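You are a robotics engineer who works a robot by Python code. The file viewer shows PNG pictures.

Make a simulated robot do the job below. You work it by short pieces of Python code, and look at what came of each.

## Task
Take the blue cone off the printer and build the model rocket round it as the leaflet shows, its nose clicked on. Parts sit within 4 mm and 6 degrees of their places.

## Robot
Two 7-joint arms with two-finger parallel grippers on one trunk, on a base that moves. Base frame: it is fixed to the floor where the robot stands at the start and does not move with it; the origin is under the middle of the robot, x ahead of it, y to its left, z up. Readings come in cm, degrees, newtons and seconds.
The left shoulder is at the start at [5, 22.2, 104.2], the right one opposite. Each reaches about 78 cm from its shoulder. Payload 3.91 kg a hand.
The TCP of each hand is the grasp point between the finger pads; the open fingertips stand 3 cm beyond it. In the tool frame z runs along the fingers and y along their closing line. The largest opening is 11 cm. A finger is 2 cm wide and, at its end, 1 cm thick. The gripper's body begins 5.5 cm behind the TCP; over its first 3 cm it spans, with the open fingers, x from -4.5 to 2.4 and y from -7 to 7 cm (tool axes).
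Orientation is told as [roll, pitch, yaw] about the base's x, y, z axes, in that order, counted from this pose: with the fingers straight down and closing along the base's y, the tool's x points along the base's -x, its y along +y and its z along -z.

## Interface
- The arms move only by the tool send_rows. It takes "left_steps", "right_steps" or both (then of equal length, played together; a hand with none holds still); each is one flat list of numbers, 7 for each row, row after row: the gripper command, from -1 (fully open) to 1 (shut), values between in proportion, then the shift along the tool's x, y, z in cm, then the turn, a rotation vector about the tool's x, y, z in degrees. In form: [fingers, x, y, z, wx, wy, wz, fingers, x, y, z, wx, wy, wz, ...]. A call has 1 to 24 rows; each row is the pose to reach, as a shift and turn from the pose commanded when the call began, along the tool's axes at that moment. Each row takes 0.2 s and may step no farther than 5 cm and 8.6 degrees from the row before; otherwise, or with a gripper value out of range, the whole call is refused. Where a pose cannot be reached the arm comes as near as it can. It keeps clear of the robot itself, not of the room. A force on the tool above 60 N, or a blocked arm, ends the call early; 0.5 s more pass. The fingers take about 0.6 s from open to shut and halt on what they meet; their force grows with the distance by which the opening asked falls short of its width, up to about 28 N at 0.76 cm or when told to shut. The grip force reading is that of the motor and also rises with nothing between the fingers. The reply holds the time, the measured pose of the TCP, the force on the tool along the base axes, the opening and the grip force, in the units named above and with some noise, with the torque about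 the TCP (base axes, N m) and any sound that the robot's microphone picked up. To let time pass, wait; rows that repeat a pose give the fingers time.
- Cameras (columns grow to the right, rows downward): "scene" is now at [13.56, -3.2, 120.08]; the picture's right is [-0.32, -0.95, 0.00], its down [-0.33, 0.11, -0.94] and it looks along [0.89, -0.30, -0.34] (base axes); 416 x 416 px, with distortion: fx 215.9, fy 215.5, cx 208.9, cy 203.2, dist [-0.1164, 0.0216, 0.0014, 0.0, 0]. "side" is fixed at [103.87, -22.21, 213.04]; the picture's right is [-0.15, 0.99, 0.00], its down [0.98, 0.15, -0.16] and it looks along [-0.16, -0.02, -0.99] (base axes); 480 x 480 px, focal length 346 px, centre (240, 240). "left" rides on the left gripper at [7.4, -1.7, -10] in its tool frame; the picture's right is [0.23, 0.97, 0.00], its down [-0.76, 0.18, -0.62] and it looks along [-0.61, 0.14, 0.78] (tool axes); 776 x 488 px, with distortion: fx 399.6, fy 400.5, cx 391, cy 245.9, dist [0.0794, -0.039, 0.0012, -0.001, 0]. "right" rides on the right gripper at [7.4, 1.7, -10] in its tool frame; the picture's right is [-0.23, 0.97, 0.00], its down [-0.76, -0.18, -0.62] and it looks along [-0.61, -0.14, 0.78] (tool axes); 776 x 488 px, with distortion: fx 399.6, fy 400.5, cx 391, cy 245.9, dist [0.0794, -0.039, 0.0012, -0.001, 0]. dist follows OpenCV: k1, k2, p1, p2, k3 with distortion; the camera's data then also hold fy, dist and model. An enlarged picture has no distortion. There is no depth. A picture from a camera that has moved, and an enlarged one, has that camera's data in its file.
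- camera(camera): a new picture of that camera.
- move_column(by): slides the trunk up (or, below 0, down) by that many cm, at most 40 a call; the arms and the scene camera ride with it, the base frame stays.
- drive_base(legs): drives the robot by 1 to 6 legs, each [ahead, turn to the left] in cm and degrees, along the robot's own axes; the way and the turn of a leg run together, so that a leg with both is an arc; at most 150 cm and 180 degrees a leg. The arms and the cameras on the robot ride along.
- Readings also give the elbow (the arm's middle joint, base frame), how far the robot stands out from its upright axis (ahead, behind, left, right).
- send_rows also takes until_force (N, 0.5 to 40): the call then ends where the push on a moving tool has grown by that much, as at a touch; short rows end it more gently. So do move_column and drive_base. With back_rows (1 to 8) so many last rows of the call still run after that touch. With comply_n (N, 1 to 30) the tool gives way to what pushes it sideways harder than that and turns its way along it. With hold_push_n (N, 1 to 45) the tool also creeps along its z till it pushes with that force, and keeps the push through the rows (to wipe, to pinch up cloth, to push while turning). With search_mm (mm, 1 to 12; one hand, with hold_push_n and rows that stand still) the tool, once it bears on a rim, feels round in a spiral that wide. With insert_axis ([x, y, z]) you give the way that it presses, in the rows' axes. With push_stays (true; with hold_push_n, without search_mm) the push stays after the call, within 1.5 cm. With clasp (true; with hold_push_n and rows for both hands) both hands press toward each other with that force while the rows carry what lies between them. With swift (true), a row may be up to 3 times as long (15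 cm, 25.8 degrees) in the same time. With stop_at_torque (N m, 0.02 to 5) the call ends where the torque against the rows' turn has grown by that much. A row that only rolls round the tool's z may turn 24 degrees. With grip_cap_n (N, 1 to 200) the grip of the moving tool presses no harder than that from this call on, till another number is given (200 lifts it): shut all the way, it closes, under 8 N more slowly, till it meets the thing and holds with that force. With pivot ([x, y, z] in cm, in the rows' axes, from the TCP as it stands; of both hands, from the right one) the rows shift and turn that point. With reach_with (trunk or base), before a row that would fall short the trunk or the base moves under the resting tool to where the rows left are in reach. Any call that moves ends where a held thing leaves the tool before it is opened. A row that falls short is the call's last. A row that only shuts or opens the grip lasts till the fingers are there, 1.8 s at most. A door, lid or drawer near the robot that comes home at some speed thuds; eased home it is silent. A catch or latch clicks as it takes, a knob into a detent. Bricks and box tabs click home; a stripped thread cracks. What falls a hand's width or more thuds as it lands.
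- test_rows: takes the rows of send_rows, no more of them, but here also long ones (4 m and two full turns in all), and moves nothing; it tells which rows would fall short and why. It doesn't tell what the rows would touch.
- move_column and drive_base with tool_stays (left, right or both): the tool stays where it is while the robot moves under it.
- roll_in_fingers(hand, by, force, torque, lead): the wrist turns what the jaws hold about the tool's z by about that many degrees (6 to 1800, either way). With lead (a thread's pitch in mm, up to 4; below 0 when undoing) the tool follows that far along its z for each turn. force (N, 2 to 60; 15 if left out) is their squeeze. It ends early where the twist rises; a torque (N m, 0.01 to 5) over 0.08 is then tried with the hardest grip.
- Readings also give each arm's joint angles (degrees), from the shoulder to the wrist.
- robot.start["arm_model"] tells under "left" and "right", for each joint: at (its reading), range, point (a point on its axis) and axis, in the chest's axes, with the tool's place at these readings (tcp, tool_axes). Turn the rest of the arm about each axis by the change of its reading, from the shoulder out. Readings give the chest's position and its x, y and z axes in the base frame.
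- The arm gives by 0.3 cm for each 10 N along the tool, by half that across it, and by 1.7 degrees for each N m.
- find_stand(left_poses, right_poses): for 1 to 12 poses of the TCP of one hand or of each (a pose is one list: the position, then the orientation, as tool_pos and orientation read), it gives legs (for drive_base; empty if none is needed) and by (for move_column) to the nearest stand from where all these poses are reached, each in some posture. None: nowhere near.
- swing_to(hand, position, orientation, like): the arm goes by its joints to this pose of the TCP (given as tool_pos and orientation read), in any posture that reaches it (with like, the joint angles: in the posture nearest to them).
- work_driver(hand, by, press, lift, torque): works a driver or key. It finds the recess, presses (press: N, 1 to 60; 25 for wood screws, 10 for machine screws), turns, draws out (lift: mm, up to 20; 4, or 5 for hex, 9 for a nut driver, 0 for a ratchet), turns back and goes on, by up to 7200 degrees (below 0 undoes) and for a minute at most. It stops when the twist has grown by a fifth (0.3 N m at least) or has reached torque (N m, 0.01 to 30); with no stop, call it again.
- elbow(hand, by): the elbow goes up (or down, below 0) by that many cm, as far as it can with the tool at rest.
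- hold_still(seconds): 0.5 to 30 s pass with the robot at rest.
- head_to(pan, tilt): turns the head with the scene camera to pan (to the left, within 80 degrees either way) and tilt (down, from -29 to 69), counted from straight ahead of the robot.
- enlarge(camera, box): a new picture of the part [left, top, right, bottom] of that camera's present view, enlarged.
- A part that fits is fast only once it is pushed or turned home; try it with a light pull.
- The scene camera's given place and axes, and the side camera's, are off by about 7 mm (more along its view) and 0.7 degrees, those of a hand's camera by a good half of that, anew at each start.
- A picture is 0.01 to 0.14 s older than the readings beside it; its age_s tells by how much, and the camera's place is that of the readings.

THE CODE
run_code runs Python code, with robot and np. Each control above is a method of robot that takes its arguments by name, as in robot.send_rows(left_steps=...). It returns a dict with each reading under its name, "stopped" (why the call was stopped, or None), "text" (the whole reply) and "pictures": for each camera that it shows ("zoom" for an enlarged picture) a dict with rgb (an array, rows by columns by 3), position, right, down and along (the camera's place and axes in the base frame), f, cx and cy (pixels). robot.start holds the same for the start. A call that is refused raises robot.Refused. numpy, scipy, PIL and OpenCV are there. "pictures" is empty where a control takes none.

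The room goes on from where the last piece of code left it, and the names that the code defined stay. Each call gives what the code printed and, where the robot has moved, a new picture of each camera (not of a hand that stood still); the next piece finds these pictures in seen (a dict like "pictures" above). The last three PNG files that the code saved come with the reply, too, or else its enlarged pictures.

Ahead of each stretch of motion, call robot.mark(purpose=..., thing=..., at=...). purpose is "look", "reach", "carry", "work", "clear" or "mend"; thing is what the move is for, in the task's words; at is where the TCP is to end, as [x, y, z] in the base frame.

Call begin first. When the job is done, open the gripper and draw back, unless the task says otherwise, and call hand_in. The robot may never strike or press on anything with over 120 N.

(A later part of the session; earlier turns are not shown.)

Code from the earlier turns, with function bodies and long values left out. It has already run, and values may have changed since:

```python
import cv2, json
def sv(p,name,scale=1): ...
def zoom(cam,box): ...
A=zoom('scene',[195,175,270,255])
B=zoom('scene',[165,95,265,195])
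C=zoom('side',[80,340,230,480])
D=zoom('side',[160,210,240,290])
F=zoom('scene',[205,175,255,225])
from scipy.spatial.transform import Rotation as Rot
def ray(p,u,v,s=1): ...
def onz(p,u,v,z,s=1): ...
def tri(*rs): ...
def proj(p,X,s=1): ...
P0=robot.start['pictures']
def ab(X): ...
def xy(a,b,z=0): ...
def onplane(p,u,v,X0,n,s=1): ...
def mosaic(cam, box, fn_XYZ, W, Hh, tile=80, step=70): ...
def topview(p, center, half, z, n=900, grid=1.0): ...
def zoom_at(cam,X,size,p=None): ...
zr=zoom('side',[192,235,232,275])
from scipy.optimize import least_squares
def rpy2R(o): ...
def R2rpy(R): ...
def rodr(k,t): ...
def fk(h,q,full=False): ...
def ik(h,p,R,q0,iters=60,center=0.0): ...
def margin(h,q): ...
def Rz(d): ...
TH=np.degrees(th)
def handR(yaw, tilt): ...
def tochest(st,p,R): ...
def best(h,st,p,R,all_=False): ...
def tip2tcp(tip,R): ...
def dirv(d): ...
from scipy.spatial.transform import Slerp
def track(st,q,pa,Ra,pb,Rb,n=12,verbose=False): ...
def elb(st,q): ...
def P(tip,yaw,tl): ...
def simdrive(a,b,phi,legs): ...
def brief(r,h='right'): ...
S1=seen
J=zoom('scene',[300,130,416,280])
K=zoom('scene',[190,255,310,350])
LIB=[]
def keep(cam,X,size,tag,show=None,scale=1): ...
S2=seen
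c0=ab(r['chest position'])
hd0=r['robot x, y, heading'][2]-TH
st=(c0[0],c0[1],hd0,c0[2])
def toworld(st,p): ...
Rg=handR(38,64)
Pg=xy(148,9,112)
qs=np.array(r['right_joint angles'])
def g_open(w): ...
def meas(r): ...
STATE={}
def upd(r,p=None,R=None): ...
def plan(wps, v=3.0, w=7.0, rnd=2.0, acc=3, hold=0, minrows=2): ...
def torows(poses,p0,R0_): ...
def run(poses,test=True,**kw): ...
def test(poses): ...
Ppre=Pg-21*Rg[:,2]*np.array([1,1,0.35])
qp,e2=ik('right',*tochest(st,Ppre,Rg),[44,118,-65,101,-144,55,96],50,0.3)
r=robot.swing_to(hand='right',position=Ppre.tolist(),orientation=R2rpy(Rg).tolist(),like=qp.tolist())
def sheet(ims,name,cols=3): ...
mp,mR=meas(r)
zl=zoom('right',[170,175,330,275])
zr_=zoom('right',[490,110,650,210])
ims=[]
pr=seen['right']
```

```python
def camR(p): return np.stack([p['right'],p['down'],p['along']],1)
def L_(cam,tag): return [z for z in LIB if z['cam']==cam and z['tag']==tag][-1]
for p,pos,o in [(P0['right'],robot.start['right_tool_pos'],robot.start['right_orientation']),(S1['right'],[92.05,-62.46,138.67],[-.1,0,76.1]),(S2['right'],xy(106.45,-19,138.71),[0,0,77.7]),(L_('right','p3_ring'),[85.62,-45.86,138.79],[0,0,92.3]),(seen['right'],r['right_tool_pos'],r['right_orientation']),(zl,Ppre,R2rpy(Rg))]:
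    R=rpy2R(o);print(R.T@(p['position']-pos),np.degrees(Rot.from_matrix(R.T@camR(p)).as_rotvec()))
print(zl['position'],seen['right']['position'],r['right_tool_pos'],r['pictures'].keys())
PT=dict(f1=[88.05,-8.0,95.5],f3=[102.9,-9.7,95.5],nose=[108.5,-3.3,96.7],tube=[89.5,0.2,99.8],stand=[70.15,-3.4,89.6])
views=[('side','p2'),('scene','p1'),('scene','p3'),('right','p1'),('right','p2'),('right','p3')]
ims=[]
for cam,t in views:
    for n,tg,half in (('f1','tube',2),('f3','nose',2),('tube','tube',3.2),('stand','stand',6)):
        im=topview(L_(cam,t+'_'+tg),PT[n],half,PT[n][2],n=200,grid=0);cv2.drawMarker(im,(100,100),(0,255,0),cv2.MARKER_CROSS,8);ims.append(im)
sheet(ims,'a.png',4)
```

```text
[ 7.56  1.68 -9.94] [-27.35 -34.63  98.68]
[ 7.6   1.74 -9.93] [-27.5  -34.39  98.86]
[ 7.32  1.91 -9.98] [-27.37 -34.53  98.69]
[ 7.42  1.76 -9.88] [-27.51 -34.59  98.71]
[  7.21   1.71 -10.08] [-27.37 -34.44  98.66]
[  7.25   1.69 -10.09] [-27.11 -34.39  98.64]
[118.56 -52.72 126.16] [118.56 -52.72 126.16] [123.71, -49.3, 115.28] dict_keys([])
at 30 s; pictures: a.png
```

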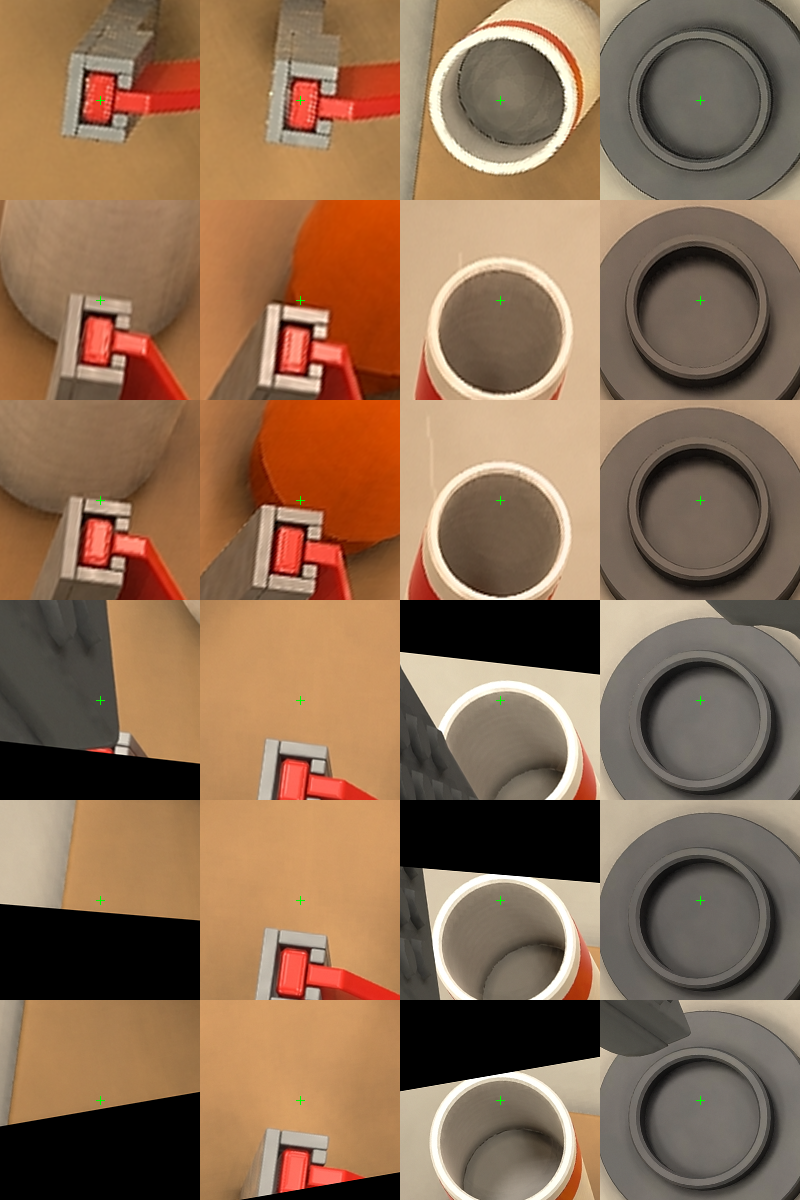

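```python
OBS=[] # (picture, cam, posekey, point, u, v, sigma_px)
def addpatch(z,cam,key,n,ctr,half,u,v,npx=200,sig=1.5):
    X=xy(ctr[0]+((u-0.0)/(npx-1)*2-1)*half,ctr[1]-((v-0.0)/(npx-1)*2-1)*half,ctr[2]);uv=proj(z,X)[0];OBS.append((z,cam,key,n,uv[0],uv[1],sig))
picks={('side','p2'):dict(f1=(99,97),f3=(104,104),tube=(105.5,100.5),stand=(101,100)),
('scene','p1'):dict(f1=(98,141),f3=(95,149),tube=(100.5,130),stand=(98,103.5)),
('scene','p3'):dict(f1=(98,142),f3=(90,150),tube=(100,134),stand=(98.5,107)),
('right','p1'):dict(f3=(94,180),tube=(109.5,153.5),stand=(101.5,120.5)),
('right','p2'):dict(f3=(94,170),tube=(103.5,145),stand=(100,118)),
('right','p3'):dict(tube=(102.5,143.5),stand=(98.5,117))}
TG=dict(f1=('tube',2),f3=('nose',2),tube=('tube',3.2),stand=('stand',6))
for (cam,t),d in picks.items():
    for n,(u,v) in d.items(): addpatch(L_(cam,t+'_'+TG[n][0]),cam,t,n,PT[n],TG[n][1],u,v)
def add(z,cam,key,n,u,v,s=1,sig=1.5): OBS.append((z,cam,key,n,u/s,v/s,sig))
for n,uv in dict(f1=(679,366),f2=(676,268),f3=(674,184),tube=(312,154),nose=(405,84)).items(): add(F,'scene','p0',n,*uv,2)
add(A,'scene','p0','stand',460,622,2)
for n,uv in dict(f2=(372,321),nose=(306,814)).items(): add(D,'side','p2',n,*uv,2)
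for n,uv in dict(f2=(340,427),nose=(577,253)).items(): add(K,'scene','p1',n,*uv,2)
for n,uv in dict(sFL=(626,340),sFR=(285,164),sBR=(95,535),cone=(365,650)).items(): add(C,'side','p2',n,*uv,2)
for n,uv in dict(sFL=(210,551),sFR=(458,696),sBR=(680,652),cone=(424,368)).items(): add(J,'scene','p1',n,*uv,2)
add(B,'scene','p0','cone',340,319,2)
P4=dict(seen['right'])
add(zl,'right','p4','sFL',622,137,1,3)
for n,uv in dict(sFR=(542,307),sBR=(644,78)).items(): add(P4,'right','p4',n,*uv,1,1.0)
add(S2['right'],'right','p2','sFL',0,0) ; OBS.pop()
add(S2['right'],'right','p2','sFR',140,141,1,1.0);add(S1['right'],'right','p1','sFR',187,196,1,1.0);add(S1['right'],'right','p1','sBR',57,216,1,1.0)
add(S2['right'],'right','p2','cone',59,321,1,1.5)
for n,uv in dict(stand=(376,166),tube=(0,0)).items(): pass
# nominal mount of the right camera in the tool frame
MR=Rot.from_rotvec(np.radians([-27.42,-34.52,98.71])).as_matrix();Mp=np.array([7.4,1.7,-10.])
FING=[]
for z,pk in ((zl,[((1,-1),(329,104)),((-1,-1),(434,297))]),(zr_,[((1,1),(283,114)),((-1,1),(277,360))])):
    for sg,uv in pk: FING.append((z,sg,uv,11.0))
def fix(p,e,n=None):
    q=dict(p);R=camR(p);pos=np.array(p['position'])+R@e[:3];R=R@Rot.from_rotvec(np.radians(e[3:6])).as_matrix()
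    if n is not None: pos=pos+n[:3];R=Rot.from_rotvec(np.radians(n[3:])).as_matrix()@R
    q['position']=pos;q['right'],q['down'],q['along']=R.T;return q
def intool(z):
    q=dict(z);q['position']=Mp;q['right'],q['down'],q['along']=MR.T;return q
def bundle(verbose=True):
    cams=['side','scene','right','left'];names=sorted({o[3] for o in OBS});keys=sorted({(o[1],o[2]) for o in OBS if o[1]!='side'})
    X0=[]
    for n in names: X0.append(tri(*[ray(o[0],o[4],o[5]) for o in OBS if o[3]==n])[0])
    def unpack(x):
        E={c:x[6*i:6*i+6] for i,c in enumerate(cams)};k=24
        N={c:x[k+6*i:k+6*i+6] for i,c in enumerate(keys)};k+=6*len(keys)
        X={c:x[k+3*i:k+3*i+3] for i,c in enumerate(names)};return E,N,X,x[-3:]
    def res(x):
        E,N,X,fg=unpack(x);o_=[]
        for z,cam,key,n,u,v,s in OBS: o_+=list((proj(fix(z,E[cam],N.get((cam,key))),X[n])[0]-[u,v])/s)
        for z,sg,uv,op in FING: o_+=list((proj(fix(intool(z),E['right']),[sg[0]*fg[0],sg[1]*(op/2+fg[1]),fg[2]])[0]-uv)/3)
        for c in cams: o_+=list(E[c]/(np.array([.5,.5,.8,.5,.5,.5])*(1 if c in('side','scene') else .6)))
        for k in keys: o_+=list(N[k]/[.08,.08,.08,.08,.08,.08])
        o_+=list((fg-[.95,.05,3.0])/[.08,.06,.12]);return np.array(o_)
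    s=least_squares(res,np.r_[np.zeros(24+6*len(keys)),np.ravel(X0),.95,.05,3.0],loss='soft_l1',f_scale=2);E,N,X,fg=unpack(s.x)
    if verbose:
        for c in cams: print(c,E[c])
        for k in keys: print(k,N[k])
        for n in names: print(n,ab(X[n]))
        rr=s.fun[:2*len(OBS)].reshape(-1,2);print('fg',fg,'rms',rr.std(),[(o[1],o[2],o[3],rr[i].round(1)) for i,o in enumerate(OBS) if np.abs(rr[i]).max()>1.8],s.fun[2*len(OBS):2*len(OBS)+2*len(FING)])
    return E,N,X,fg
E_,N_,X_,fg=bundle()
def cal(z,cam=None): return fix(z,E_[cam or z['cam']])
zc_=cal(L_('right','p4_cone'));im=zc_['rgb'].copy();c=X_['cone']
def circ(c,rad,n=60): t=np.linspace(0,2*np.pi,n);return np.array(c)+rad*np.stack([np.cos(t),np.sin(t),0*t],1)
def draw(im,z,pts,col=(0,255,0),closed=False): cv2.polylines(im,[(proj(z,pts)*16-8).round().astype(np.int32)],closed,col,1,cv2.LINE_AA,4)
for dz,rad in((-14.6,3.4),(-8.5,1.93),(-5,1.93)): draw(im,zc_,circ(c+[0,0,dz],rad))
sv(im,'a.png')
```

```text
side [-0.32 -0.12  0.62  0.22 -0.15  0.07]
scene [-1.05 -0.    0.2  -0.42  0.67 -0.6 ]
right [-0.01 -0.27  0.14 -0.6   0.25 -0.36]
left [ 0.  0.  0.  0.  0. -0.]
('right', 'p1') [ 0.02  0.03  0.05  0.08 -0.01 -0.01]
('right', 'p2') [ 0.01  0.   -0.01  0.01  0.04 -0.04]
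('right', 'p3') [ 0.   -0.01 -0.02 -0.03 -0.03  0.02]
('right', 'p4') [ 0.03 -0.01 -0.01 -0.01 -0.01  0.01]
('scene', 'p0') [-0.   -0.04 -0.   -0.01  0.01 -0.06]
('scene', 'p1') [-0.05 -0.01  0.03 -0.01 -0.01  0.01]
('scene', 'p3') [-0.01  0.03 -0.03  0.    0.01  0.04]
cone [147.98   8.47 115.72]
f1 [87.81 -8.84 95.12]
f2 [95.24 -9.73 95.11]
f3 [102.69 -10.64  95.11]
nose [108.22  -4.03  96.18]
sBR [156.12  -6.25 101.65]
sFL [136.53  11.12 101.63]
sFR [137.72  -7.34 101.52]
stand [69.98 -4.21 89.43]
tube [89.37 -0.74 99.29]
fg [0.97 0.02 2.99] rms 0.5130302001748286 [] [-0.19 -0.1   0.25  0.96 -0.21  0.11  0.19 -1.06]
at 30 s; pictures: a.png
```

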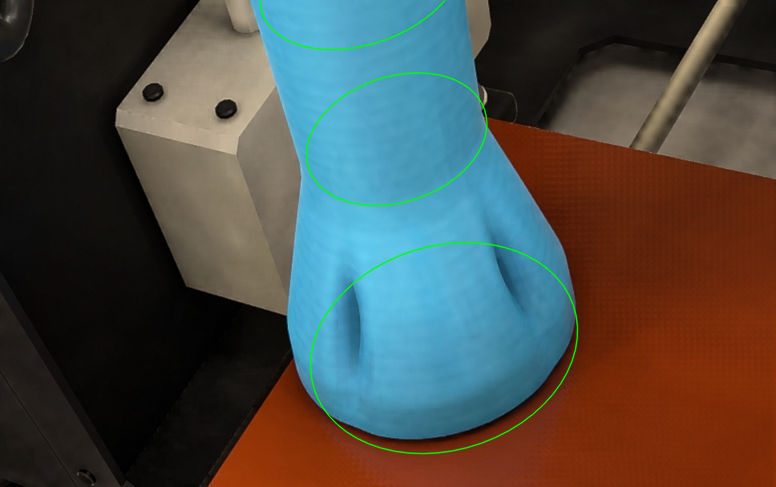

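```python
def camtool(p=None):
    p=p or robot.camera(camera='right')['pictures']['right'];R=camR(p)@MR.T;R=Rot.from_matrix(R).as_matrix();return np.array(p['position'])-R@Mp,R
def offs(verbose=True):
    p,R=camtool()
    if verbose: print(' cam-cmd ab',ab(p)-ab(STATE['p']),'rot',np.degrees(Rot.from_matrix(R@STATE['R'].T).as_rotvec()))
    return p-STATE['p']
o=offs()
Cg=xy(147.95,8.53,111.3);Pg=Cg-1.0*Rg[:,2]
ps=plan([(Pg-7*Rg[:,2],Rg,7.2),(Pg-o*0.5,Rg,7.2)],v=2.6);test(ps)
robot.mark(purpose='reach',thing='blue cone',at=Pg.round(1).tolist())
r=run(ps,until_force=8) if False else run(ps)
o=offs();p,R=camtool();print('cone axis in tool',R.T@(Cg-p))
```

```text
cam-cmd ab [-0.08 -0.04 -0.07] rot [ 0.07 -0.27  0.14]
10 rows: every row is in reach
stopped: None | t 32.4
 tcp ab [147.3    8.19 111.9 ] ori [0.0, 63.9, -162.5] F [-0.3, 0.4, 0.0] T [-0.03, 0.03, -0.01] open 7.28 grip 0.0
 q [42.9, 91.0, -49.6, 48.1, -136.5, 37.5, 60.2] chest [ 76.94 -55.06 122.18] hd 112.8
 >> ["right joints allow a turn about the tool's z of: [110.0, -230.0]", 'stops so far: 1']
 cmd-meas [-0.08 -0.17 -0.13] [ 0.03 -0.1  -0.12]
 cam-cmd ab [ 0.04 -0.04 -0.02] rot [-0.05  0.08  0.18]
cone axis in tool [-0.04 -0.06  0.96]
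at 32 s; pictures: scene, right, side
```

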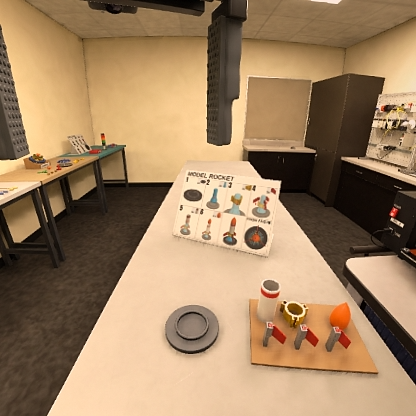

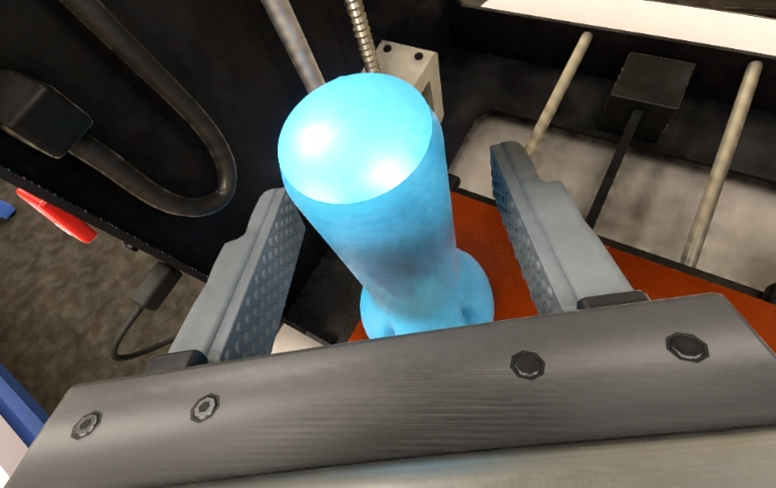

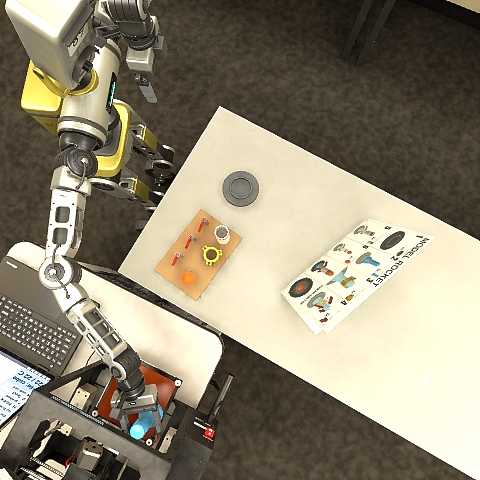

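```python
def grip(w,n=1,**kw):
    r=robot.send_rows(right_steps=[g_open(w),0,0,0,0,0,0]*n,**kw);STATE['g']=w;brief(r);STATE['r']=r;return r
def here(d=(0,0,0),g=None,R=None): return (STATE['p']+np.array(d,float),STATE['R'] if R is None else R,STATE['g'] if g is None else g)
Z=np.array([0,0,1.])
pre=dict(seen['right']);pre['cam']='right';pre['tag']='cone_pregrip';LIB.append(pre)
r=grip(0)
robot.mark(purpose='carry',thing='blue cone',at=xy(70,-4.2,99).round(1).tolist())
r=run(plan([here(1.8*Z)],v=0.5,acc=2),until_force=14)
```

```text
stopped: None | t 32.9
 tcp ab [147.3    8.15 111.89] ori [0.1, 64.0, -162.4] F [0.3, -0.1, 0.5] T [0.05, 0.03, 0.03] open 3.79 grip 27.7
 q [42.8, 91.1, -49.7, 48.2, -136.5, 37.4, 60.4] chest [ 76.94 -55.06 122.18] hd 112.8
 >> ["right joints allow a turn about the tool's z of: [110.0, -230.0]", 'stops so far: 1']
stopped: None | t 34.4
 tcp ab [147.15   7.97 113.52] ori [0.3, 63.9, -162.3] F [-0.2, 0.0, -0.7] T [-0.03, -0.01, 0.0] open 3.78 grip 27.3
 q [44.1, 91.9, -47.7, 49.3, -136.1, 39.7, 57.6] chest [ 76.95 -55.05 122.18] hd 112.8
 >> ["right joints allow a turn about the tool's z of: [110.0, -230.0]", 'stops so far: 1']
 cmd-meas [ 0.13 -0.02  0.05] [ 0.16 -0.06 -0.05]
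at 34 s; pictures: scene, right, side
```

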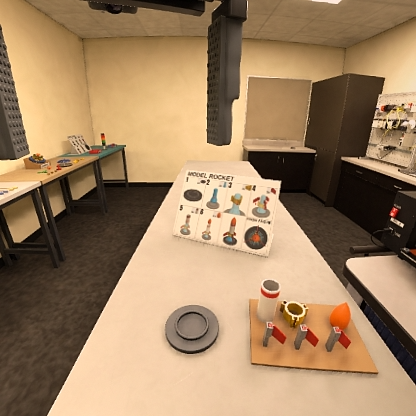

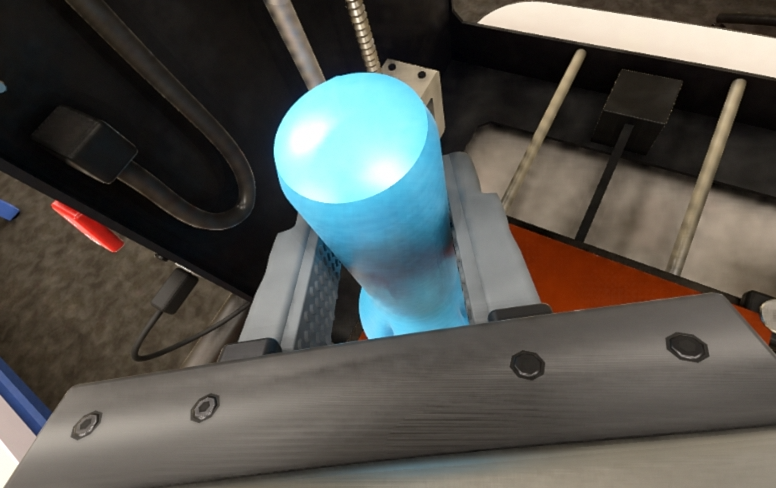

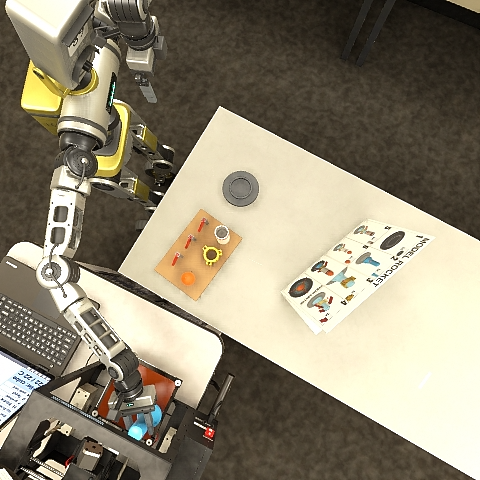

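```python
def oncyl(z,u,v,c,rad,s=1):
    o,d=ray(z,u,v,s);oc=o[:2]-c[:2];a_=d[:2]@d[:2];b_=2*oc@d[:2];cc=oc@oc-rad**2;t=(-b_-np.sqrt(b_*b_-4*a_*cc))/(2*a_);X=o+t*d
    return round(np.degrees(np.arctan2(*(X-c)[[1,0]]))-TH,1),round(X[2],2)
for rad in (2.4,2.6,2.8): print(rad,oncyl(zc_,347,315,Cg,rad),oncyl(zc_,503,265,Cg,rad))
def simpath(poses,q=None,every=2,center=0.1):
    q=np.array(STATE['r']['right_joint angles'] if q is None else q,float);mm=[]
    for i,(p,R,g) in enumerate(poses):
        q,e=ik('right',*tochest(st,p,R),q,14,center);mm.append(margin('right',q) if e<.3 else -1)
    print('sim min margin',round(min(mm)),'at',int(np.argmin(mm)),'/',len(poses),'end',q,'elbow',elb(st,q));return q
Cs=X_['stand'].copy()
for yw in (110,130,150,165):
    Rp=handR(yw,64);Pp=np.r_[Cs[:2],88.6+9.7+3.0]-Rp[:,2]
    ps=plan([(xy(134,1.5,114.5),handR(42,64),0),(xy(105,1,116),handR(42+(yw-42)*.5,64),0),(Pp+12*Z+xy(3,0),Rp,0),(Pp,Rp,0)],v=3.6,rnd=5)
    print(yw);simpath(ps);test(ps)
```

```text
2.4 (np.float64(169.7), np.float64(104.27)) (np.float64(-91.7), np.float64(104.63))
2.6 (np.float64(175.8), np.float64(104.59)) (np.float64(-97.0), np.float64(104.92))
2.8 (np.float64(180.5), np.float64(104.88)) (np.float64(-101.1), np.float64(105.19))
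110
sim min margin -1 at 23 / 27 end [  96.13   34.68 -123.63  124.56 -164.     82.    116.76] elbow [ 99.97 -12.39 123.82]
27 rows: every row is in reach
130
sim min margin -1 at 24 / 27 end [  32.77   46.97  -51.46  126.31 -164.     58.72   53.94] elbow [109.64 -22.14 104.85]
27 rows: every row is in reach
150
sim min margin 8 at 17 / 27 end [  39.29   57.52  -55.69  120.25 -145.21   33.25   31.87] elbow [113.2  -21.49 109.48]
27 rows: every row is in reach
165
sim min margin 14 at 16 / 27 end [  46.1    60.13  -60.47  112.02 -100.74   25.05  -13.14] elbow [113.64 -20.68 111.6 ]
27 rows: every row is in reach
at 34 s; pictures: scene, side
```

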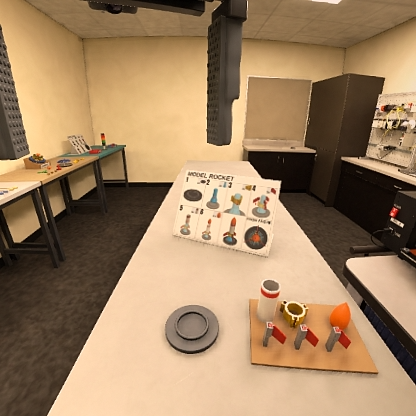

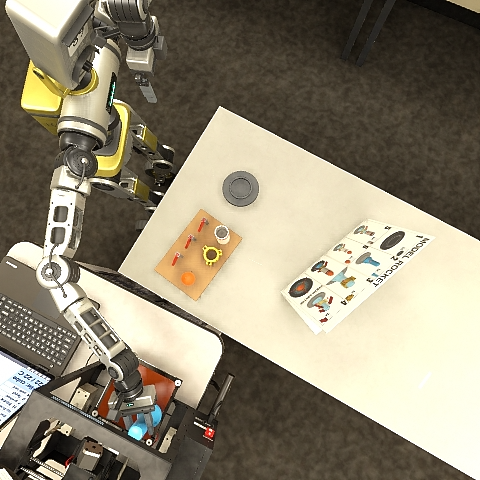

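```python
Rp=handR(150,64);Pp=np.r_[Cs[:2],88.6+9.7+2.2]-Rp[:,2]
ps=plan([(xy(135,3.5,114.5),handR(44,64),0),(xy(105,7,116),handR(100,64),0),(Pp+13*Z+xy(4,1),handR(146,64),0),(Pp+5*Z,Rp,0),(Pp,Rp,0)],v=3.6,rnd=4)
simpath(ps);test(ps)
print([ab(p[0]).round(1).tolist() for p in ps[::2]])
# split: first call ends nowhere special; two calls of equal length
r=run(ps);o=offs()
sv(keep('scene',Cs+[0,0,4],90,'cone_hover'),'a.png',2)
sv(keep('left',Cs+[0,0,3],160,'cone_hover'),'b.png')
sv(keep('side',Cs+[0,0,3],60,'cone_hover'),'c.png',1.5)
```

```text
sim min margin 15 at 19 / 27 end [  32.35   54.58  -48.37  119.53 -143.43   34.8    25.58] elbow [112.77 -22.62 107.32]
27 rows: every row is in reach
[[146.2, 7.6, 113.7], [140.7, 5.6, 114.1], [133.9, 3.9, 114.5], [126.8, 4.5, 114.9], [119.8, 5.3, 115.3], [112.8, 6.1, 115.6], [105.8, 6.6, 115.9], [99.0, 4.9, 115.6], [92.3, 2.5, 115.1], [85.6, 0.2, 114.7], [79.0, -2.2, 114.2], [73.3, -4.0, 111.0], [70.9, -4.6, 104.5], [70.8, -4.7, 100.9]]
stopped: None | t 37.7
 tcp ab [102.3    5.99 115.7 ] ori [0.0, 64.0, -96.5] F [-0.3, 0.6, 0.3] T [-0.01, 0.04, 0.0] open 3.78 grip 28.4
 q [39.0, 106.2, -44.4, 119.0, -134.2, 29.7, 61.5] chest [ 76.88 -55.02 122.18] hd 112.8
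 >> ["right joints allow a turn about the tool's z of: [120.0, -280.0]", 'stops so far: 1']
 cmd-meas [0.   0.02 0.11] [-0.   -0.   -0.04]
stopped: None | t 40.8
 tcp ab [ 70.63  -4.66 100.87] ori [0.0, 64.2, -50.4] F [0.3, -0.2, -0.2] T [0.01, -0.04, -0.01] open 3.78 grip 28.3
 q [29.3, 53.2, -44.7, 119.2, -141.7, 35.5, 21.8] chest [ 76.96 -55.12 122.3 ] hd 112.8
 >> ["right joints allow a turn about the tool's z of: [200.0, -230.0]", 'stops so far: 1']
 cmd-meas [ 0.12 -0.04  0.07] [-0.15 -0.13 -0.22]
 cam-cmd ab [-0.02  0.07 -0.13] rot [0.11 0.19 0.23]
at 41 s; pictures: scene, right, side, a.png, b.png, c.png
```

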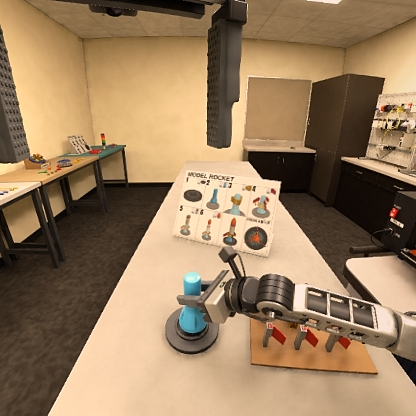

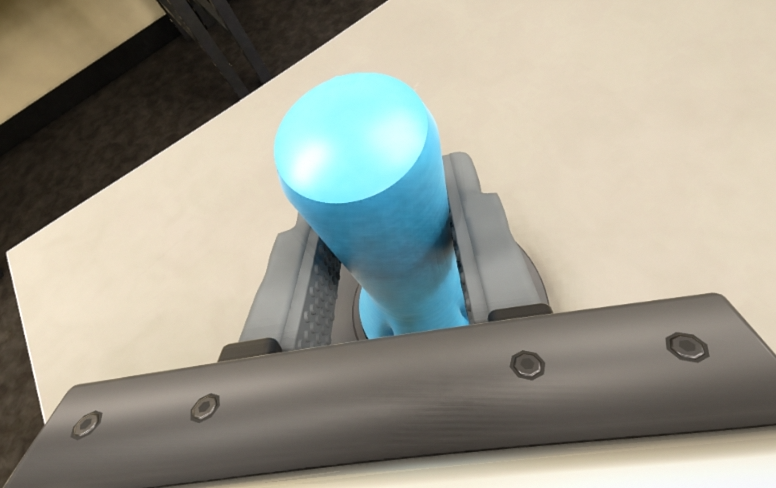

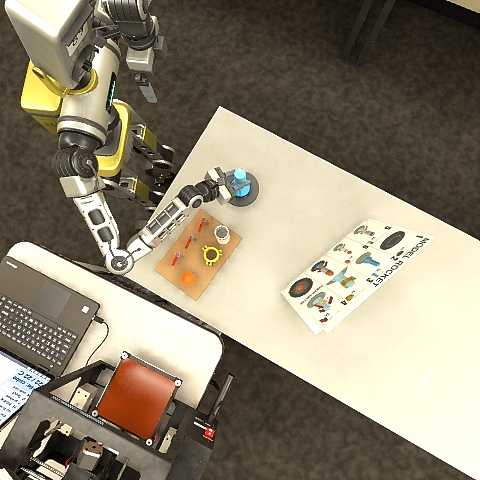

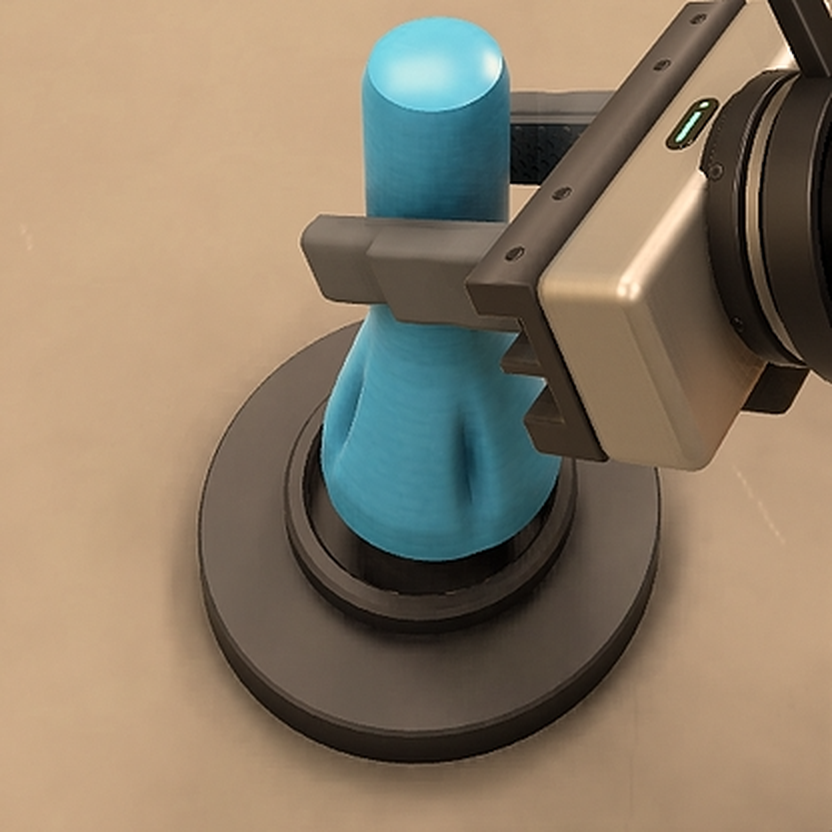

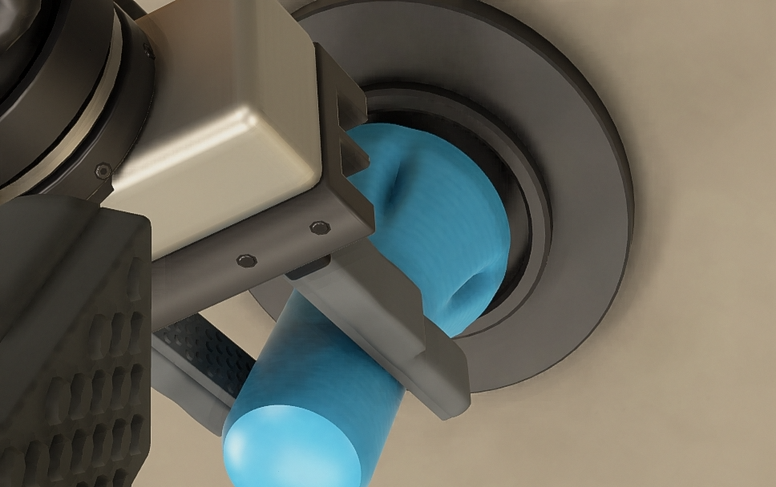

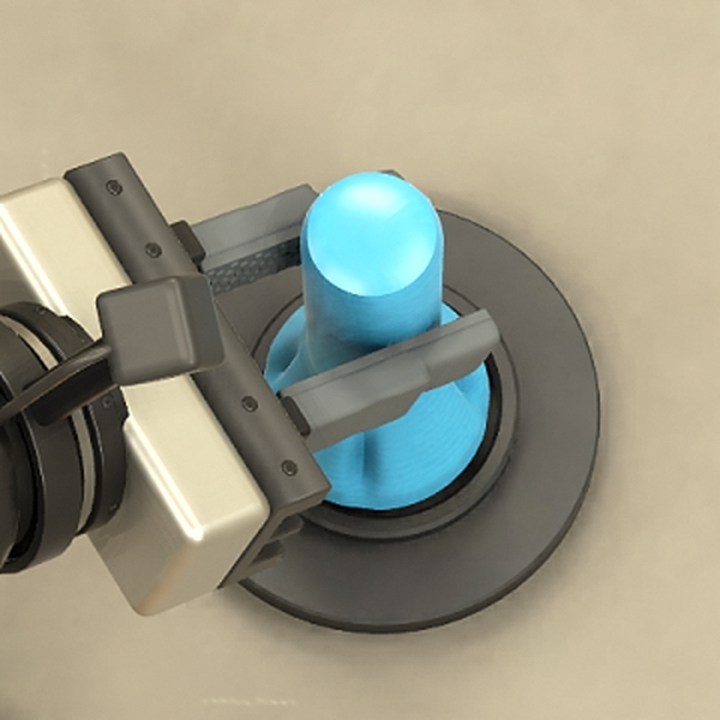

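```python
def edgefit(views,model,x0,search=8,iters=4,prior=None,sigma=1.0,verbose=True):
    # model(x)-> list of (pts Nx3 curve, channel fn name, polarity); views: list of (pic, mask fn or None)
    from scipy.ndimage import map_coordinates,gaussian_filter
    x=np.array(x0,float);cache={}
    for it in range(iters):
        meas_=[]
        for vi,z in enumerate(views):
            for ci,(pts,ch,pol) in enumerate(model(x,z)):
                if (vi,ch) not in cache: cache[vi,ch]=gaussian_filter(CH[ch](z['rgb'].astype(float)),sigma)
                im=cache[vi,ch];uv=proj(z,pts);t=np.gradient(uv,axis=0);t/=np.linalg.norm(t,axis=1)[:,None]+1e-9;nrm=np.stack([t[:,1],-t[:,0]],1)
                sr=max(3,search*(1 if it<2 else .5));s=np.arange(-sr,sr+.01,.5);Pq=uv[:,None]+s[None,:,None]*nrm[:,None]-0.5
                v=map_coordinates(im,[Pq[...,1],Pq[...,0]],order=1,cval=np.nan);g=np.gradient(v,axis=1)*2
                g=np.nan_to_num(np.abs(g) if pol==0 else g*pol);k=g.argmax(1);gm=g.max(1);ok=(gm>THR[ch])&(k>0)&(k<len(s)-1)
                kk=np.clip(k,1,len(s)-2);i=np.arange(len(k));den=g[i,kk-1]-2*g[i,kk]+g[i,kk+1];off=s[kk]+0.25*(g[i,kk-1]-g[i,kk+1])/np.where(den==0,1,den)
                meas_.append((vi,ci,ok,uv+off[:,None]*nrm,nrm))
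        def res(y):
            ms=[model(y,z) for z in views];o_=[((proj(views[vi],ms[vi][ci][0])-tg)*nrm).sum(1)[ok] for vi,ci,ok,tg,nrm in meas_]
            if prior is not None:o_.append((y-x0)/prior)
            return np.concatenate(o_)
        sol=least_squares(res,x,loss='cauchy',f_scale=1.0);x=sol.x
    if verbose: print('fit',np.round(x,3).tolist(),'n',len(sol.fun),'med',np.median(np.abs(sol.fun)).round(2))
    return x
CH=dict(blue=lambda I:100*(I[...,2]-I[...,0])/(I.sum(2)+30)*3,gray=lambda I:I.mean(2),yellow=lambda I:100*(I[...,1]-I[...,2])/(I.sum(2)+30)*3,red=lambda I:100*(I[...,0]-I[...,1])/(I.sum(2)+30)*3)
THR=dict(blue=6,gray=3,yellow=4,red=6)
def overlay(z,curves,col=(0,255,0)):
    im=z['rgb'].copy()
    for c in curves: draw(im,z,c[0] if isinstance(c,tuple) else c,col)
    return im
def silh(z,c,prof,axis=Z):
    # silhouette of a solid of revolution: envelope points; prof: (h,r) list
    prof=np.array(prof,float);h,rr=prof.T;dr=np.gradient(rr,h);out=[[],[]]
    for hi,ri,di in zip(h,rr,dr):
        ctr=c+axis*hi;v=z['position']-ctr;vh=v@axis;u=v-vh*axis;D_=np.linalg.norm(u);u/=D_;w=np.cross(axis,u)
        cs=(ri+di*vh)/D_
        if abs(cs)<0.98:
            sn=np.sqrt(1-cs*cs);out[0].append(ctr+ri*(cs*u+sn*w));out[1].append(ctr+ri*(cs*u-sn*w))
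    return [np.array(o) for o in out]
Vs=[cal(L_(c,'cone_hover')) for c in('scene','left','side')]
ims=[]
for z in Vs:
    xs=edgefit([z],lambda x,z:[(circ(xy(x[0],x[1],88.55),6.75,120),'gray',0)] if False else [(circ(xy(x[0],x[1],89.43),4.22,120),'gray',0)],[69.98,-4.21],search=10)
    ims.append(overlay(z,[circ(xy(xs[0],xs[1],89.43),4.22),circ(xy(69.96,-4.14,90.9),3.35),circ(xy(69.96,-4.14,104.8),1.7)]))
sheet([ims[0],ims[2]],'a.png',2);sv(ims[1],'b.png')
```

```text
fit [70.407, -3.907] n 76 med 1.38
fit [69.962, -4.209] n 52 med 1.65
fit [69.97, -4.222] n 88 med 0.8
at 41 s; pictures: a.png, b.png
```

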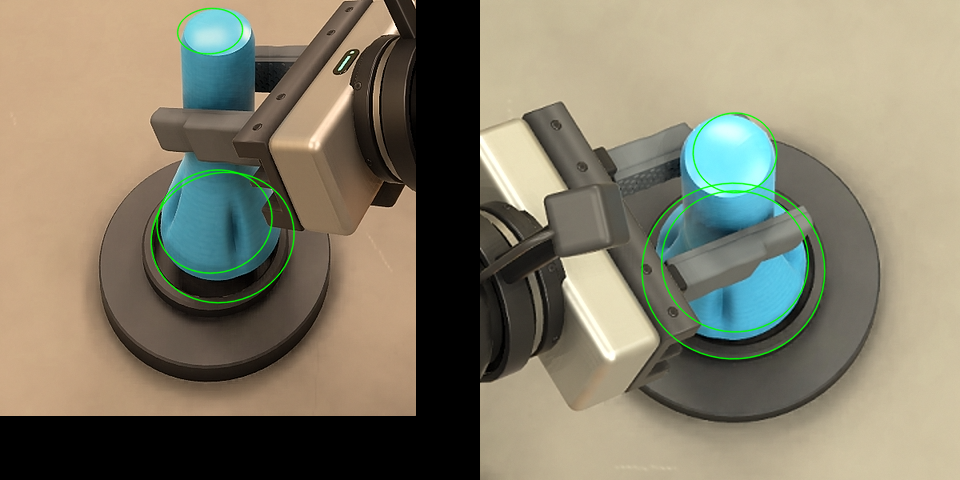

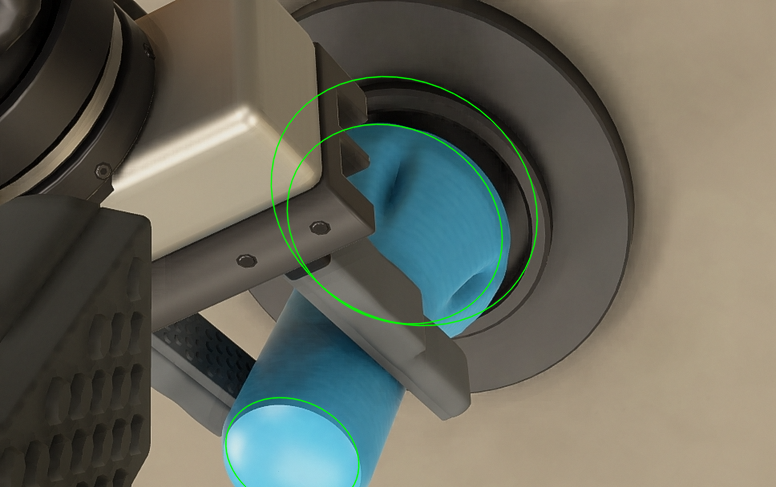

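```python
def arc(c,rad,z,lo,hi,n=40):
    v=z['position']-c;a0=np.arctan2(v[1],v[0]);t=a0+np.radians(np.linspace(lo,hi,n));return np.array(c)+rad*np.stack([np.cos(t),np.sin(t),0*t],1)
def standm(x,z): return [(arc(xy(x[0],x[1],x[3]+1.0),x[2],z,100,260),'gray',0),(arc(xy(x[0],x[1],x[3]),x[2],z,-75,75),'gray',0)]
def conem(x,z):
    c=xy(x[0],x[1],x[2]);ax=np.array(xy(x[3],x[4],1));ax/=np.linalg.norm(ax)
    s=silh(z,c,[(h,x[5]) for h in np.linspace(6.5,13,25)],ax)
    o_=[(s[0],'blue',0),(s[1],'blue',0),(arc(c+ax*14.1,x[6],z,120,240),'blue',0)]
    if z['cam']!='right': o_.append((arc(c+ax*0.6,x[7],z,-85,85),'blue',0))
    return o_
for z in Vs: edgefit([z],standm,[70,-4.2,6.75,87.4],search=14,prior=np.array([1,1,.1,.01]))
zR=dict(seen['right']);zR['cam']='right';zR=cal(zR)
x=edgefit([Vs[0],Vs[2],zR],conem,[70.1,-4.25,90.7,0,0,1.9,1.68,3.35],search=9,prior=np.array([1,1,1,.05,.05,.2,.2,.2]))
x2=edgefit([Vs[0],Vs[2]],conem,x,search=9,prior=np.array([1,1,1,.05,.05,.2,.2,.2]))
x3=edgefit([zR],conem,x,search=9,prior=np.array([1,1,1,.001,.001,.001,.2,.2]))
sheet([overlay(Vs[0],conem(x,Vs[0])+standm([70,-4.2,6.75,87.4],Vs[0])),overlay(Vs[2],conem(x,Vs[2])+standm([70,-4.2,6.75,87.4],Vs[2])),overlay(zR,conem(x,zR))[:,200:600]],'a.png',3)
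```

```text
fit [69.98, -4.15, 6.848, 87.4] n 66 med 0.18
fit [69.443, -3.93, 6.865, 87.4] n 48 med 0.14
fit [69.839, -4.272, 6.837, 87.4] n 69 med 0.16
Traceback (most recent call last):
  File "code33", line 13, in <module>
    x=edgefit([Vs[0],Vs[2],zR],conem,[70.1,-4.25,90.7,0,0,1.9,1.68,3.35],search=9,prior=np.array([1,1,1,.05,.05,.2,.2,.2]))
  File "code32", line 21, in edgefit
    sol=least_squares(res,x,loss='cauchy',f_scale=1.0);x=sol.x
  File "code32", line 18, in res
    ms=[model(y,z) for z in views];o_=[((proj(views[vi],ms[vi][ci][0])-tg)*nrm).sum(1)[ok] for vi,ci,ok,tg,nrm in meas_]
                                         ~~~~^^^^^^^^^^^^^^^^^^^^^^^^^
  File "code6", line 22, in proj
    X=np.atleast_2d(X)-np.array(p['position'])
      ~~~~~~~~~~~~~~~~^~~~~~~~~~~~~~~~~~~~~~~~
ValueError: operands could not be broadcast together with shapes (1,0) (3,)
at 41 s; pictures: none, as the robot has not moved
```

```python
_ls=least_squares
def least_squares(f,x0,**kw):
    x0=np.array(x0,float);s=_ls(lambda d:f(x0+d),np.zeros(len(x0)),x_scale=0.1,diff_step=None,**kw);s.x=s.x+x0;return s
def silh(z,c,prof,axis=Z):
    prof=np.array(prof,float);h,rr=prof.T;dr=np.gradient(rr,h);ctr=c+np.outer(h,axis);v=z['position']-ctr;vh=v@axis;u=v-np.outer(vh,axis);D_=np.linalg.norm(u,axis=1);u/=D_[:,None];w=np.cross(axis,u)
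    cs=np.clip((rr+dr*vh)/D_,-.98,.98)[:,None];sn=np.sqrt(1-cs*cs);return [ctr+rr[:,None]*(cs*u+sg*sn*w) for sg in(1,-1)]
x=edgefit([Vs[0],Vs[2],zR],conem,[70.1,-4.25,90.7,0,0,1.9,1.68,3.35],search=9,prior=np.array([1,1,1,.05,.05,.2,.2,.2]))
x2=edgefit([Vs[0],Vs[2]],conem,x,search=9,prior=np.array([1,1,1,.05,.05,.2,.2,.2]))
x3=edgefit([zR],conem,x,search=9,prior=np.array([1,1,1,.001,.001,.001,.2,.2]))
x4=edgefit([Vs[1]],conem,x+[-.5,.25,0,0,0,0,0,0],search=12,prior=np.array([1,1,.001,.001,.001,.1,.2,.2]))
sheet([overlay(Vs[0],conem(x,Vs[0])+standm([70,-4.2,6.85,87.4],Vs[0])),overlay(Vs[2],conem(x,Vs[2])+standm([70,-4.2,6.85,87.4],Vs[2])),overlay(zR,conem(x,zR))[:,200:600]],'a.png',3)
```

```text
fit [70.314, -4.376, 90.574, 0.001, 0.009, 1.915, 1.922, 3.725] n 261 med 0.6
fit [70.304, -4.355, 90.452, 0.004, 0.011, 1.938, 2.006, 3.682] n 222 med 0.56
fit [70.3, -4.396, 91.161, 0.001, 0.008, 1.915, 1.695, 3.725] n 84 med 0.34
fit [69.826, -4.363, 90.574, 0.001, 0.037, 1.964, 1.795, 3.443] n 82 med 0.3
at 41 s; pictures: a.png
```

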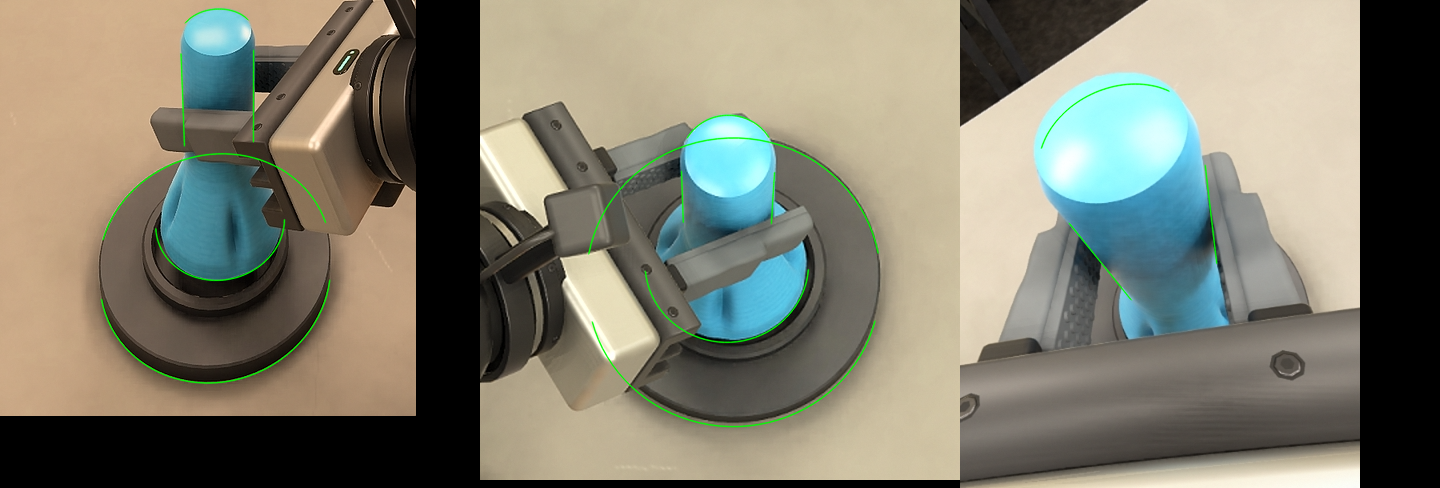

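```python
p0=STATE['p'].copy();d=xy(-0.31,0.14)
ps=plan([here(d-0.4*Z),here(d-2.3*Z)],v=0.4,acc=2,rnd=0.1)
r=run(ps,until_force=4);p,R=camtool();print(ab(p),'sunk',p0[2]-p[2])
sv(keep('scene',Cs+[0,0,4],90,'cone_set'),'a.png',1.5)
```

```text
stopped: stopped in row 8 (right hand): the force on the tool changed by as much as was asked; the commanded pose now lies on the row's line, as far along as the tool got | t 42.9
 tcp ab [70.56 -4.5  99.09] ori [-0.2, 64.2, -50.5] F [-0.5, -0.5, 0.6] T [-0.01, 0.02, -0.01] open 3.78 grip 27.5
 q [28.7, 52.3, -46.5, 117.0, -143.9, 33.1, 22.2] chest [ 76.85 -55.11 122.16] hd 112.8
 >> ["right joints allow a turn about the tool's z of: [200.0, -230.0]", 'stops so far: 1', "stopped in row 8 (right hand): the force on the tool changed by as much as was asked; the commanded pose now lies on the row's line, as far along as the tool got"]
 cmd-meas [0. 0. 0.] [0. 0. 0.]
[70.37 -4.45 98.94] sunk 2.001952462666054
at 43 s; pictures: scene, right, side, a.png
```

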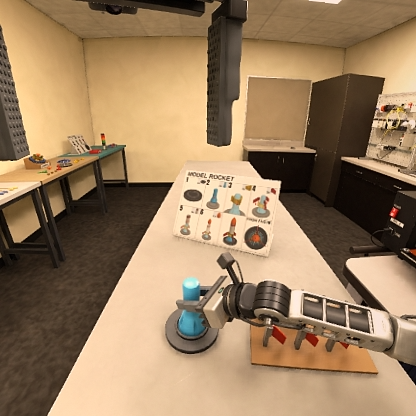

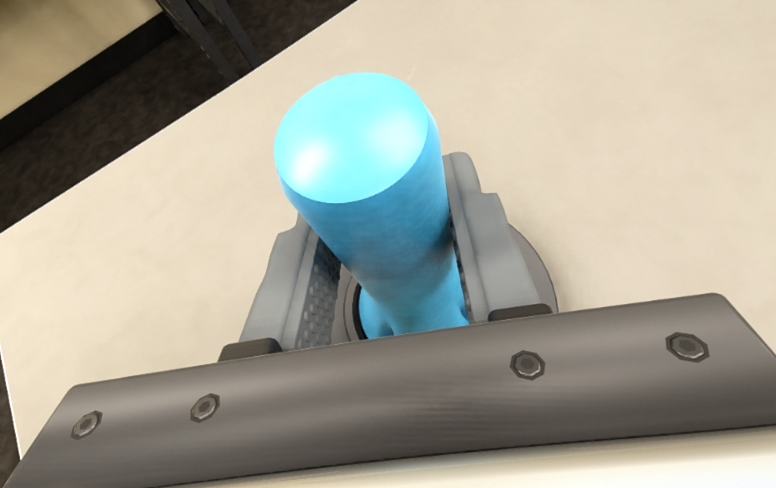

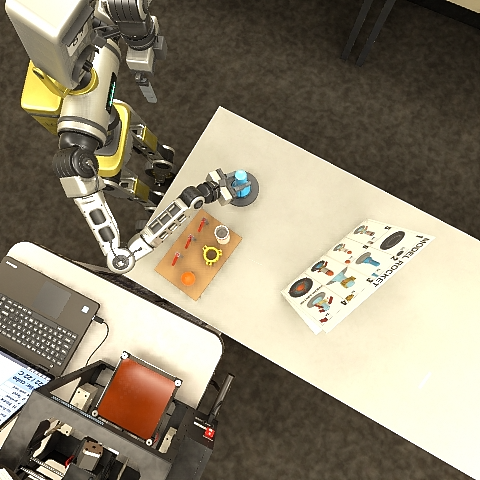

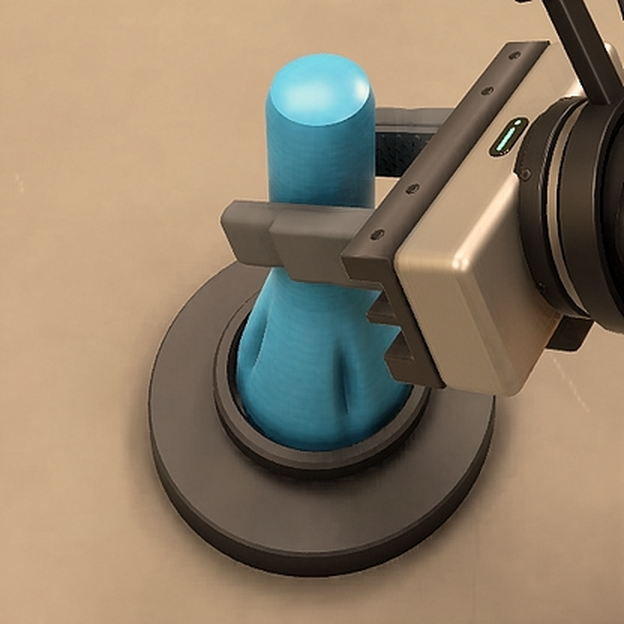

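```python
def seg(a,b,n=8,m=0.12): s=np.linspace(m,1-m,n)[:,None];return np.array(a)*(1-s)+np.array(b)*s
RP=dict(ro=2.72,ri=2.0,rb=2.76,rl=3.46,re=3.76,wo=.83,wi=.56,wl=.26,H=3.0)
def ringcurves(c,ang,P_=RP,slots=(0,1,2),circles=True):
    o_=[]
    if circles: o_.append(circ(c,P_['ri'],70))
    for k in range(3):
        a_=ang+120*k;u=dirv(a_);w=dirv(a_+90);f=lambda r_,t_:c+u*r_+w*t_
        if circles:
            t=np.linspace(a_+21,a_+99,20);o_.append(np.array([c+P_['ro']*dirv(q) for q in t]))
        if k not in slots: continue
        for s in(1,-1):
            o_+=[seg(f(P_['rb'],s*P_['wo']),f(P_['re'],s*P_['wo'])),seg(f(P_['re'],s*P_['wo']),f(P_['re'],s*P_['wl']),5),seg(f(P_['rb'],s*P_['wi']),f(P_['rl'],s*P_['wi']),6,.18),seg(f(P_['re'],s*P_['wl']),f(P_['rl'],s*P_['wl']),3,.25),seg(f(P_['rl'],s*P_['wl']),f(P_['rl'],s*P_['wi']),3,.25)]
        o_.append(seg(f(P_['rb'],-P_['wi']),f(P_['rb'],P_['wi'])))
    return o_
zr['cam']='side'
Vr=[cal(zr),cal(L_('right','p2_ring')),cal(L_('right','p3_ring')),cal(L_('scene','p1_ring')),cal(L_('scene','p3_ring'))]
def ringm(x,z):
    P_=dict(RP)
    if len(x)>4: P_.update(dict(zip(['ro','ri','rb','rl','re','wo','wi','wl'],x[4:])))
    return [(c,'gray',0) for c in ringcurves(xy(*x[:3]),x[3],P_)]
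x=edgefit(Vr,ringm,[97.0,-1.05,91.25,14],search=8)
xr=edgefit(Vr,ringm,list(x)+[RP[k] for k in['ro','ri','rb','rl','re','wo','wi','wl']],search=4)
for z in Vr: edgefit([z],ringm,xr,search=5,prior=np.array([1,1,.001,5]+[.001]*8))
ims=[]
for z in Vr[:4]:
    im=overlay(z,ringm(xr,z),(0,0,255));u,v=proj(z,xy(*xr[:3]))[0].astype(int);s=int(z['f']*4.6/np.linalg.norm(z['position']-xy(*xr[:3])))
    ims.append(cv2.resize(cv2.getRectSubPix(im,(2*s,2*s),(float(u),float(v))),(400,400),interpolation=cv2.INTER_CUBIC))
sheet(ims,'a.png',4)
```

```text
fit [96.913, -1.083, 91.255, 13.399] n 1397 med 0.99
fit [96.915, -1.084, 91.272, 13.402, 2.7, 2.014, 2.701, 3.403, 3.678, 0.829, 0.553, 0.262] n 1455 med 0.65
fit [96.877, -1.093, 91.272, 13.535, 2.7, 2.014, 2.701, 3.403, 3.678, 0.829, 0.553, 0.262] n 315 med 0.27
fit [96.92, -1.091, 91.272, 13.399, 2.609, 2.014, 2.7, 3.403, 3.678, 0.829, 0.553, 0.262] n 301 med 0.27
fit [96.922, -1.059, 91.272, 13.366, 2.701, 2.014, 2.701, 3.403, 3.678, 0.829, 0.553, 0.262] n 316 med 0.4
fit [96.919, -1.115, 91.272, 13.57, 2.7, 2.014, 2.7, 3.403, 3.678, 0.829, 0.553, 0.262] n 299 med 0.5
fit [96.972, -1.109, 91.272, 13.613, 2.7, 2.015, 2.7, 3.403, 3.678, 0.829, 0.553, 0.262] n 297 med 0.43
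at 43 s; pictures: a.png
```

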